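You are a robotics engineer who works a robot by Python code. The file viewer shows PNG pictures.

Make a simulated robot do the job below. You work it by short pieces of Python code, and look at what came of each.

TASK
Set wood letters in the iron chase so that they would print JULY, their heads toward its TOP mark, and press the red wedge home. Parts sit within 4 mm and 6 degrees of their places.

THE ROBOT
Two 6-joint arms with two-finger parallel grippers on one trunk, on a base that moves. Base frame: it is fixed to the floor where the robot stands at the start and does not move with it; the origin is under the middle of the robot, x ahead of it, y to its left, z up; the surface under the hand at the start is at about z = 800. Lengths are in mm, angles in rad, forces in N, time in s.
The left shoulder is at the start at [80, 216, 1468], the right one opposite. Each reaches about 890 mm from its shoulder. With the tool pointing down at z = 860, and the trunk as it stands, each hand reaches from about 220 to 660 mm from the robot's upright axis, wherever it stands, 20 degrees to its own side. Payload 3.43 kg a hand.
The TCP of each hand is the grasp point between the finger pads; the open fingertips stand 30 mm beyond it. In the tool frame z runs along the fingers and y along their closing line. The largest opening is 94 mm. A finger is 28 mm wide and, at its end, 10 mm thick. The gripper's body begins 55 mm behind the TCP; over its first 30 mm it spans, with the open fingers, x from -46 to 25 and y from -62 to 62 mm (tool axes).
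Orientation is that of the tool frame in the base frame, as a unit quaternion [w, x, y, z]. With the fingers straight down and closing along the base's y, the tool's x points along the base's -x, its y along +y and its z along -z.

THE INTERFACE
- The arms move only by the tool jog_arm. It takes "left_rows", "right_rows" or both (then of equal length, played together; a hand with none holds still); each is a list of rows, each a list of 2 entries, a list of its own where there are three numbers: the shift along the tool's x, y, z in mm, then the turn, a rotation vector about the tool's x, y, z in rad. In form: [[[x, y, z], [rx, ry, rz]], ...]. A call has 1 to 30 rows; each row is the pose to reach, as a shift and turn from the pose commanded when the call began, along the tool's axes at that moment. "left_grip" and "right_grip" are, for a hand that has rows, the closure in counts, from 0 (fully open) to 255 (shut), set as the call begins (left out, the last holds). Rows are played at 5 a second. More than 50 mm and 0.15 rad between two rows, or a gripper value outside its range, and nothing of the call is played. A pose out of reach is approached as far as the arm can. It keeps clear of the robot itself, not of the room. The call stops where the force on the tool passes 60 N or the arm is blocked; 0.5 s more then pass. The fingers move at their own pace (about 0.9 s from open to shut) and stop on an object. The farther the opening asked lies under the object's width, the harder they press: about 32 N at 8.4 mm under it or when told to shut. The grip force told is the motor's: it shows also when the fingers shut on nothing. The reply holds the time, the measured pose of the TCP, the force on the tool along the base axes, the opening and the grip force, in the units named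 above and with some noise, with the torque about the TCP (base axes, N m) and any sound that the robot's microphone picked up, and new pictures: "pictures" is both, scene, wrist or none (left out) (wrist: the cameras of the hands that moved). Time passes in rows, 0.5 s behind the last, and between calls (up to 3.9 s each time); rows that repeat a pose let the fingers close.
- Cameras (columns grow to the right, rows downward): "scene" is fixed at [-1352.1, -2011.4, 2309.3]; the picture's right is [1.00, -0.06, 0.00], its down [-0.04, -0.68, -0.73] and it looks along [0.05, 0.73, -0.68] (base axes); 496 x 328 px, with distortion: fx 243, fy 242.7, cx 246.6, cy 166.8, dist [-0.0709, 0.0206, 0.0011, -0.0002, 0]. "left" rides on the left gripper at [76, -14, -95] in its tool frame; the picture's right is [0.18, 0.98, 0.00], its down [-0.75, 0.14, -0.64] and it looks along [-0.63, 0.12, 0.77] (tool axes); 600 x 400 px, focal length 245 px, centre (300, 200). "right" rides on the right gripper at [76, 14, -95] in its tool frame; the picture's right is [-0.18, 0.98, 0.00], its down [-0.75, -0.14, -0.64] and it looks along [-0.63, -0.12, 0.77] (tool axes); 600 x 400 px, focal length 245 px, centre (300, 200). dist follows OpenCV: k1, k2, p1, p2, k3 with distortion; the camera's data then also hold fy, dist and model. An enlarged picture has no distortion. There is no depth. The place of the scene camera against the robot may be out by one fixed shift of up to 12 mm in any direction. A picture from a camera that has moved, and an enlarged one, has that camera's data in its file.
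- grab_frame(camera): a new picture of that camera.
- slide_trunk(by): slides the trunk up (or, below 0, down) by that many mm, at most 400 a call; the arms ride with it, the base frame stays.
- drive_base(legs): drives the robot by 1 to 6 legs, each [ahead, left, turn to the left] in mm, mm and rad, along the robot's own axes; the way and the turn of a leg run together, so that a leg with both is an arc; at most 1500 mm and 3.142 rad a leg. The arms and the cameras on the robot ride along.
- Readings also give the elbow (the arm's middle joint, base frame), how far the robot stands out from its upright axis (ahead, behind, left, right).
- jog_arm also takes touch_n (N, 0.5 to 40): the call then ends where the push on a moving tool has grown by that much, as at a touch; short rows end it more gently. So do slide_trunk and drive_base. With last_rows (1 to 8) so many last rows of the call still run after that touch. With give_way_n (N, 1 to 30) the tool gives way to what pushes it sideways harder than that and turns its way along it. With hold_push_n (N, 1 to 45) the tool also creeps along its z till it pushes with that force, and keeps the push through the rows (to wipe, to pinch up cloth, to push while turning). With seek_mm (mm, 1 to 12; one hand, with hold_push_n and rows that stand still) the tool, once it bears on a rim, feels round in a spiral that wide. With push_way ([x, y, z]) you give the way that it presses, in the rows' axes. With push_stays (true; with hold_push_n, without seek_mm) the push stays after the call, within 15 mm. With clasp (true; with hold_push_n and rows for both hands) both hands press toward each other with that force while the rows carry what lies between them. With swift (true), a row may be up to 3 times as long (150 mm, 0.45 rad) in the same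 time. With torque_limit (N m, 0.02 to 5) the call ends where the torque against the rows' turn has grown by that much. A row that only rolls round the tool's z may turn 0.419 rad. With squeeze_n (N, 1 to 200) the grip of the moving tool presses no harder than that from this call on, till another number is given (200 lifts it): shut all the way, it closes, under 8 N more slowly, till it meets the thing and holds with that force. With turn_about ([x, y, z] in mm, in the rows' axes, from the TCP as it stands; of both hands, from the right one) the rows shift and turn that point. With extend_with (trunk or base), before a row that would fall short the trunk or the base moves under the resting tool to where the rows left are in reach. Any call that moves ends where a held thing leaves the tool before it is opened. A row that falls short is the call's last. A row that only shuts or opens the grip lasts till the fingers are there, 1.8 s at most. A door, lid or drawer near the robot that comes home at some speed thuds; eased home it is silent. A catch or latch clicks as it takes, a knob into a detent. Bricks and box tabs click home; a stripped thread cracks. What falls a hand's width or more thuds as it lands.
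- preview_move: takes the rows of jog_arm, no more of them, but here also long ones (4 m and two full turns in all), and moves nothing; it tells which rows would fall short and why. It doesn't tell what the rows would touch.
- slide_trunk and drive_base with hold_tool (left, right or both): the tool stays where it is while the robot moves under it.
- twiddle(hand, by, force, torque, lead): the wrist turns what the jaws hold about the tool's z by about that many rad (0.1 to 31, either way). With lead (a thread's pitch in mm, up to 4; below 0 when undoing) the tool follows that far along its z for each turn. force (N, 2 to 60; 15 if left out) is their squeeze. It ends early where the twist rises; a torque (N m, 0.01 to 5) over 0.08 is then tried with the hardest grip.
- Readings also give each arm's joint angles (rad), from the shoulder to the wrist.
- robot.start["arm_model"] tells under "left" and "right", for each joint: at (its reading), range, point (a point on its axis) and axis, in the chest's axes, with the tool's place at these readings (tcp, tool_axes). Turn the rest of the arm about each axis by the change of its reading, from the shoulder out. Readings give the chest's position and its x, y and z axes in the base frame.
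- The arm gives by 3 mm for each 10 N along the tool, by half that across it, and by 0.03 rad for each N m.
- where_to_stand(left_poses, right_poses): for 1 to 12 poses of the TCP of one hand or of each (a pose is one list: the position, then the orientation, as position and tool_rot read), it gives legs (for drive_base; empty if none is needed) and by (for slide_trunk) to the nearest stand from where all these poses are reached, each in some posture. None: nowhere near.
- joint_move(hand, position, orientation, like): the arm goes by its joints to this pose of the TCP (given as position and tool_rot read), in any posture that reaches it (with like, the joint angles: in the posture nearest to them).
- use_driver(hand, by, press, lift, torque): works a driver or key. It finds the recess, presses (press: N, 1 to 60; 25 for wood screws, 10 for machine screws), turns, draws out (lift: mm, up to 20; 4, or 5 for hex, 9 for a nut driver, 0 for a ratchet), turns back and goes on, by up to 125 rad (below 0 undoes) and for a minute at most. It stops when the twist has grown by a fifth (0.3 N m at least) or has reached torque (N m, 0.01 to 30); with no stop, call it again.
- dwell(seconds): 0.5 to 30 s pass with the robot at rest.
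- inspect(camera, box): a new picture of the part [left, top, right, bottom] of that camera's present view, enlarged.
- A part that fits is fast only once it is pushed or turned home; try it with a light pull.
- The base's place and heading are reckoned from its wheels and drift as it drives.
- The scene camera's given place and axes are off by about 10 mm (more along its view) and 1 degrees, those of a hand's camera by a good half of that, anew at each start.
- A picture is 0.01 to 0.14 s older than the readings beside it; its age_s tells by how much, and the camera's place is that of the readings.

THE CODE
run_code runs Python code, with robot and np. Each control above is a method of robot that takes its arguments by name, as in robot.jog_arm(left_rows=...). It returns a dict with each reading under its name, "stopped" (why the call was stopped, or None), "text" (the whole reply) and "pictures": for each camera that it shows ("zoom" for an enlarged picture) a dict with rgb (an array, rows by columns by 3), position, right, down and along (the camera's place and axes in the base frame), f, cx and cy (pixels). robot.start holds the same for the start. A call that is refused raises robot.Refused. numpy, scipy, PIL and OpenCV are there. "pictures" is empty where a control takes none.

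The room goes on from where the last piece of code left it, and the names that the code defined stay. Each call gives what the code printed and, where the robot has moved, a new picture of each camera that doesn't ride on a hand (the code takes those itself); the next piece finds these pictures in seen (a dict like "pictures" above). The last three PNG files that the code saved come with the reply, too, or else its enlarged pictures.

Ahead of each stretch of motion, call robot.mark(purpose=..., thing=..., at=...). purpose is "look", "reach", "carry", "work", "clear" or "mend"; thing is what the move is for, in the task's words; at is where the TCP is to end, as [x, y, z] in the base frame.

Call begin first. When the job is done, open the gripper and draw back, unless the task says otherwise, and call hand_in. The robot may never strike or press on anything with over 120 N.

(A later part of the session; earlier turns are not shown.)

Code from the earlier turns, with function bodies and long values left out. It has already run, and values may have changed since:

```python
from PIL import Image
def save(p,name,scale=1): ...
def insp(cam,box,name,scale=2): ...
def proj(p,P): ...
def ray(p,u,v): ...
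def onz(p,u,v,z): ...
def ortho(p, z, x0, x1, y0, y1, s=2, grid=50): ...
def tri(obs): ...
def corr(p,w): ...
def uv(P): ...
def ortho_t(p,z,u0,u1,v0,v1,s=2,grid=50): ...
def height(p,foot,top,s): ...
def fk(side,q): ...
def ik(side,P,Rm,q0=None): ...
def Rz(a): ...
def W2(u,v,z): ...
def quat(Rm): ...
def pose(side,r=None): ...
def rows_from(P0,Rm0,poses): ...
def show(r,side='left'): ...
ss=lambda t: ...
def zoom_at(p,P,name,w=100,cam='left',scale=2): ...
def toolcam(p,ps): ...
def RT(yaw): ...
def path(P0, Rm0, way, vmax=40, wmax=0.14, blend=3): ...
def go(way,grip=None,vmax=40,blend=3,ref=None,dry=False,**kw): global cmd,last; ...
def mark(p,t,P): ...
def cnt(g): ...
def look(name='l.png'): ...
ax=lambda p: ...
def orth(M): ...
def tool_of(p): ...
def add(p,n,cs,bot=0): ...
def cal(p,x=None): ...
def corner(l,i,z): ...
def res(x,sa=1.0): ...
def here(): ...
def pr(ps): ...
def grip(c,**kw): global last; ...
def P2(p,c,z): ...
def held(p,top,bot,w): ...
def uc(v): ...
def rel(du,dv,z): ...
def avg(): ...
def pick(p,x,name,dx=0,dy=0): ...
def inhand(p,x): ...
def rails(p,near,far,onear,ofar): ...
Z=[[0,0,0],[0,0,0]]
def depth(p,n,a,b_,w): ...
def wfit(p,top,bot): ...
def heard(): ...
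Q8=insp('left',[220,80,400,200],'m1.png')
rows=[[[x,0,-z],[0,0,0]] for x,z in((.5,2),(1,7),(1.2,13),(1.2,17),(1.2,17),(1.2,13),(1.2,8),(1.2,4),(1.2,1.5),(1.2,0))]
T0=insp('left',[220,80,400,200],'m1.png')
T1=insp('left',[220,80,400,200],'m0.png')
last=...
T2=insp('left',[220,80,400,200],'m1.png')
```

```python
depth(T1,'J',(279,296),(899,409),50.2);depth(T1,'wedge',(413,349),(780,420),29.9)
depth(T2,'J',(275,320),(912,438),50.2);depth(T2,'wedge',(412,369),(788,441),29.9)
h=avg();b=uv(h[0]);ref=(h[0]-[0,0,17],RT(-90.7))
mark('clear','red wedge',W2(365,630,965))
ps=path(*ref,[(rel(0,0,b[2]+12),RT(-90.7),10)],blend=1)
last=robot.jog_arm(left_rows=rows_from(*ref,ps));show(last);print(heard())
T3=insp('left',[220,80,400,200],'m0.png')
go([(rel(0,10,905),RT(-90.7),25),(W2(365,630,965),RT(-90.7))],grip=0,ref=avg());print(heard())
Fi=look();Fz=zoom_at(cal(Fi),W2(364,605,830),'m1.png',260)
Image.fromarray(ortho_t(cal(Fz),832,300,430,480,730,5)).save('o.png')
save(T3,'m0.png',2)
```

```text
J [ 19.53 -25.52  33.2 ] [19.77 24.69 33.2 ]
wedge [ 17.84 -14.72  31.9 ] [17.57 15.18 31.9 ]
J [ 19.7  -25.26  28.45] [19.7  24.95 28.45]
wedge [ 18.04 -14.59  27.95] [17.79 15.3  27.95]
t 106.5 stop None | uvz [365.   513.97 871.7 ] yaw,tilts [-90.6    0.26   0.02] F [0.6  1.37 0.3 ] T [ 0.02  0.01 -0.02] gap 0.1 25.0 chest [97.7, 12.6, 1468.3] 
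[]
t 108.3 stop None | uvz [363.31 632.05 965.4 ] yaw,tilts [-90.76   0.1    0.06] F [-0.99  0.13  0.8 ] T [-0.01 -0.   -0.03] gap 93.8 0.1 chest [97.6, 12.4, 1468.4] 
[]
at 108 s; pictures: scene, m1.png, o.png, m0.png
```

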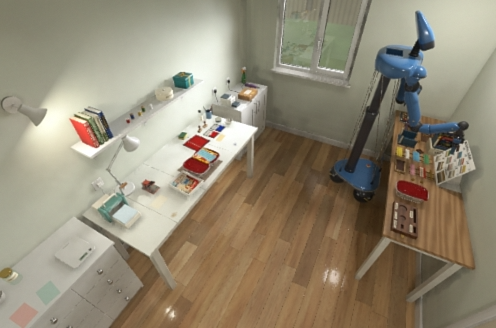

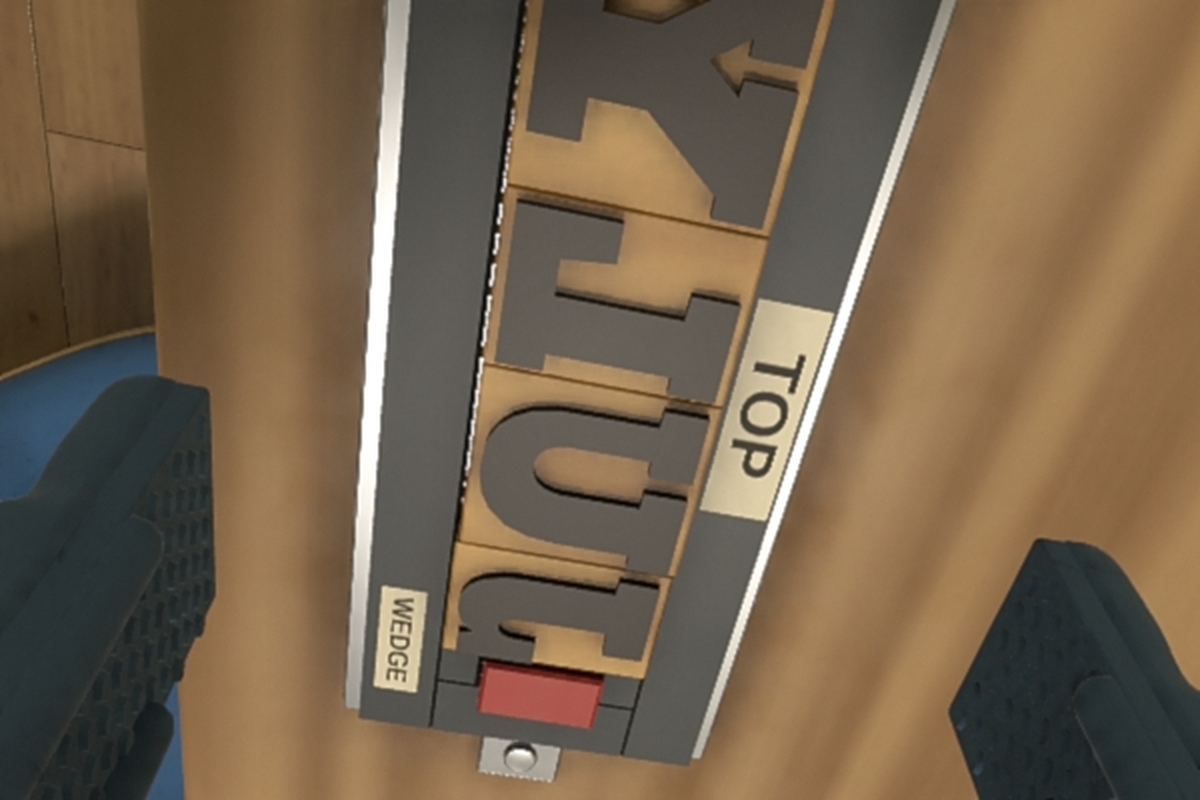

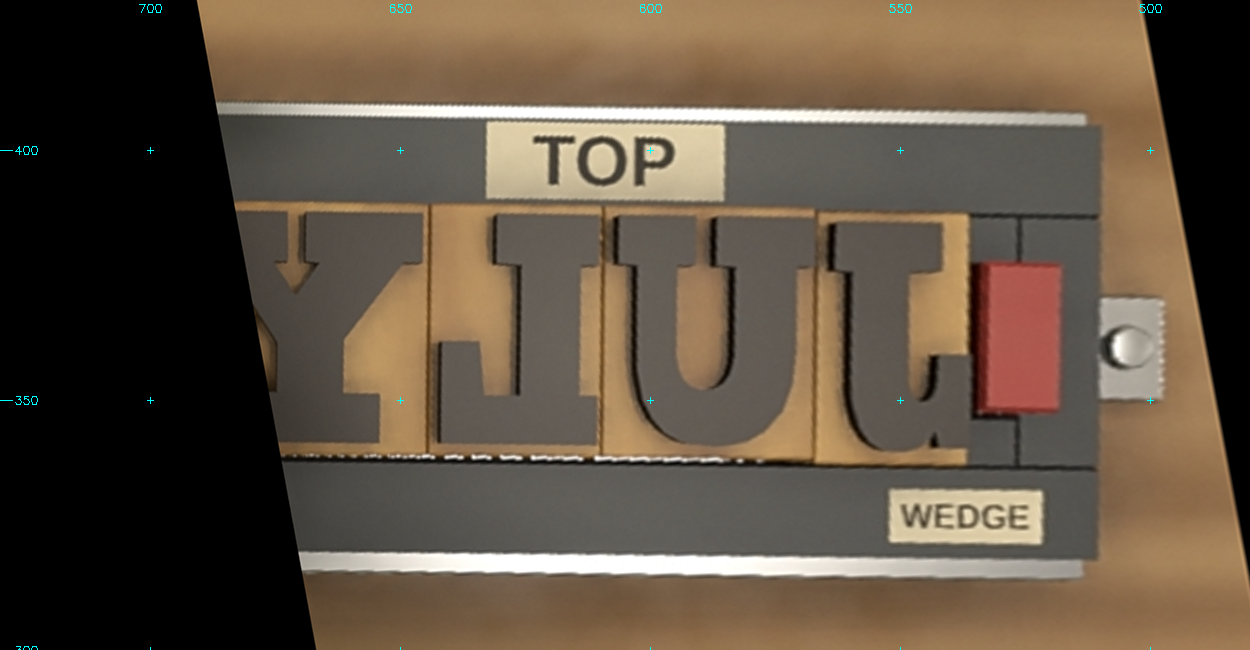

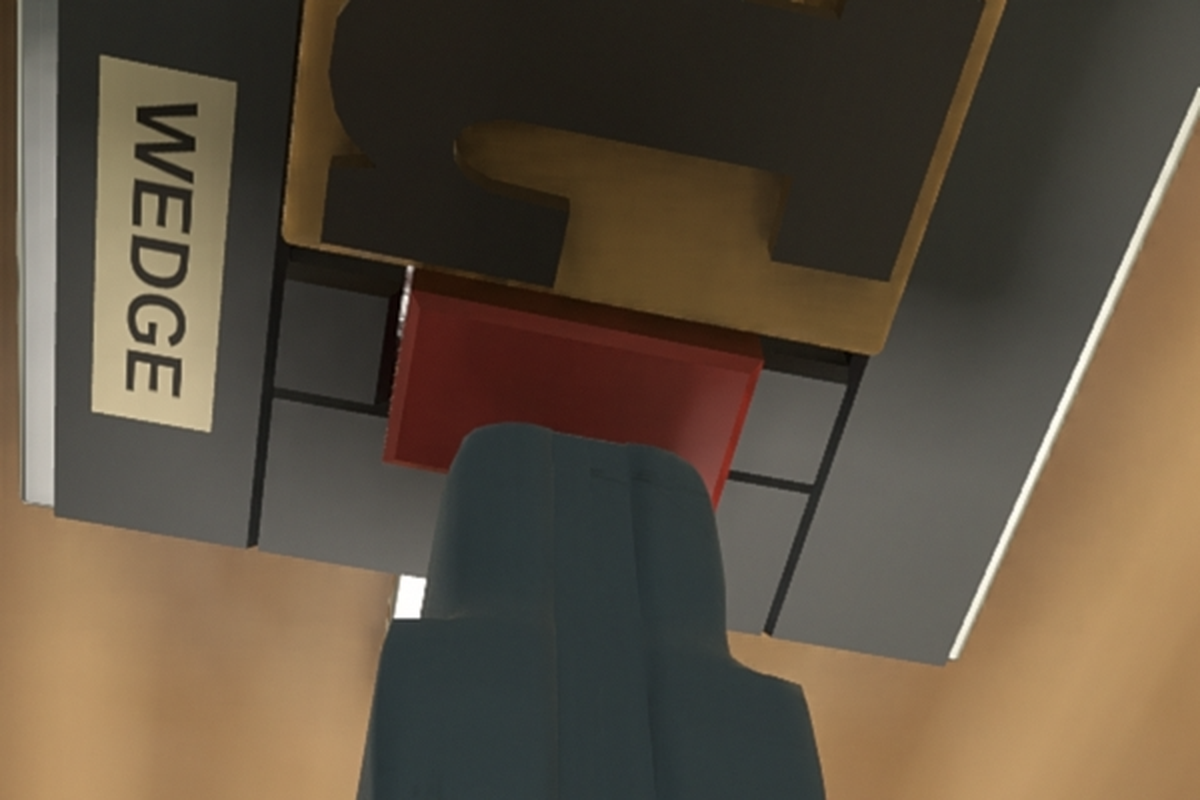

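```python
depth(T3,'J',(281,242),(877,357),50.2);depth(T3,'wedge',(411,290),(764,362),29.9)
Fz=insp('left',[150,10,480,230],'m1.png')
im=ortho_t(cal(Fz),832,300,430,480,730,5,0);Image.fromarray(np.vstack([im,im[:,::-1]])).save('o.png')
Se=insp('scene',[385,100,475,170],'s4.png',3)
```

```text
J [ 20.7  -26.39  40.8 ] [20.6  23.81 40.8 ]
wedge [ 19.24 -15.55  39.7 ] [18.79 14.35 39.7 ]
at 108 s; pictures: m1.png, o.png, s4.png
```

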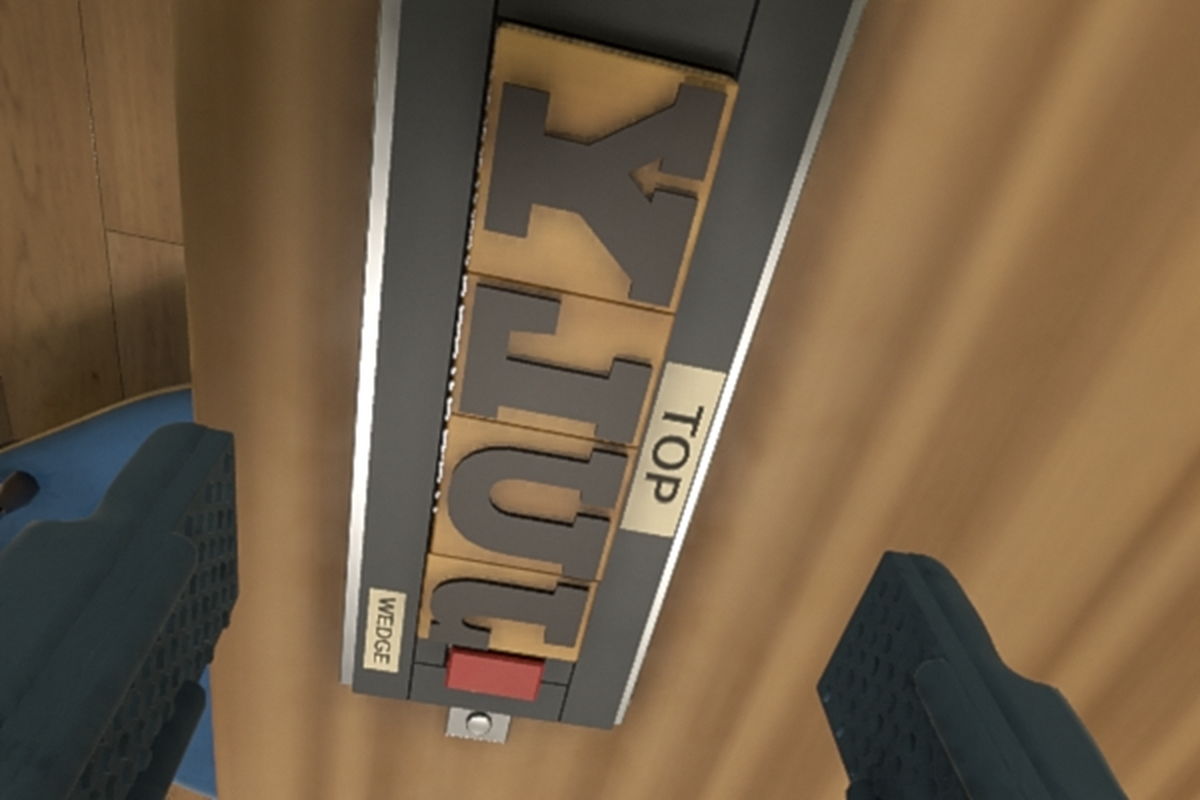

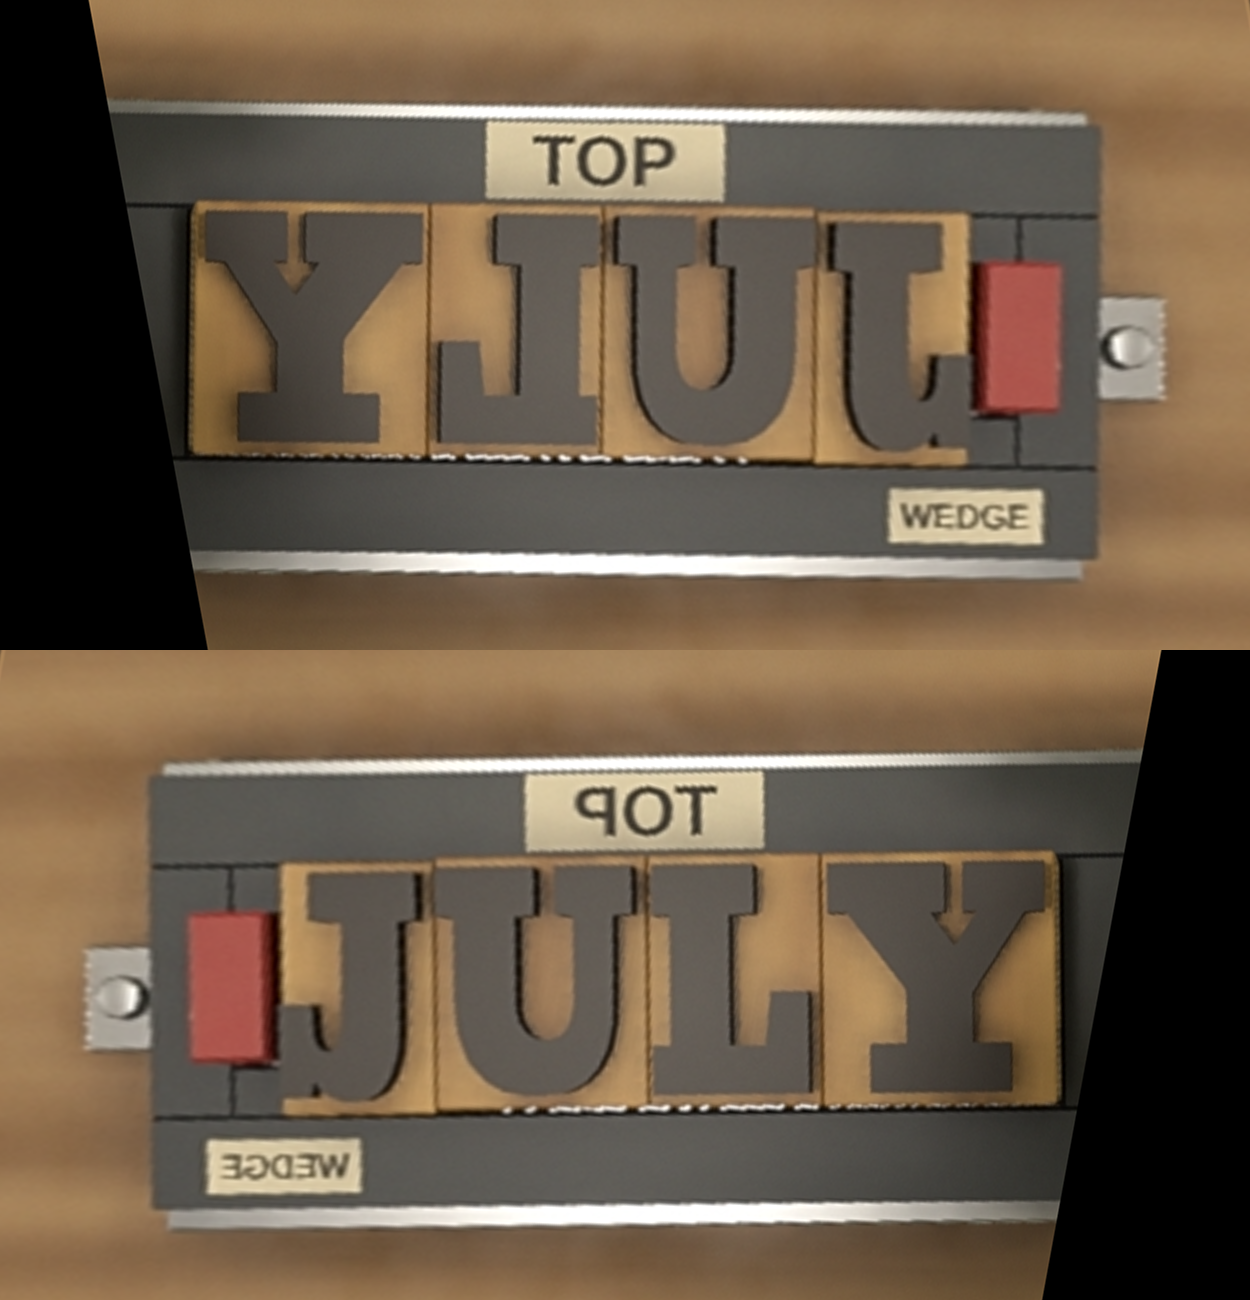

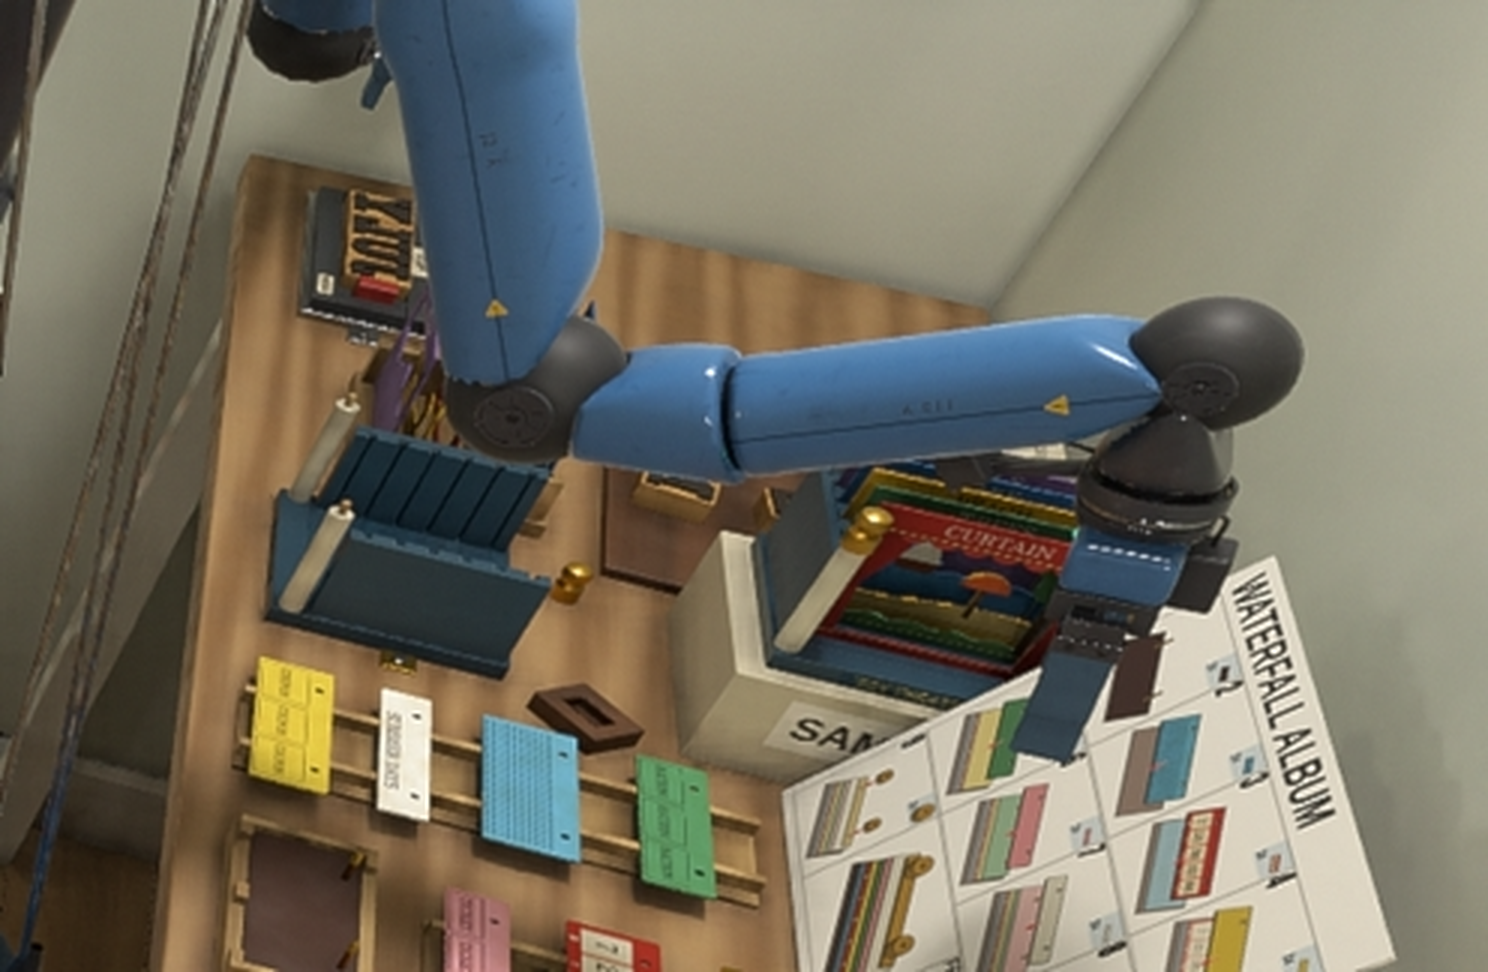

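Request:
hand_in()

```text
Handed in.
```

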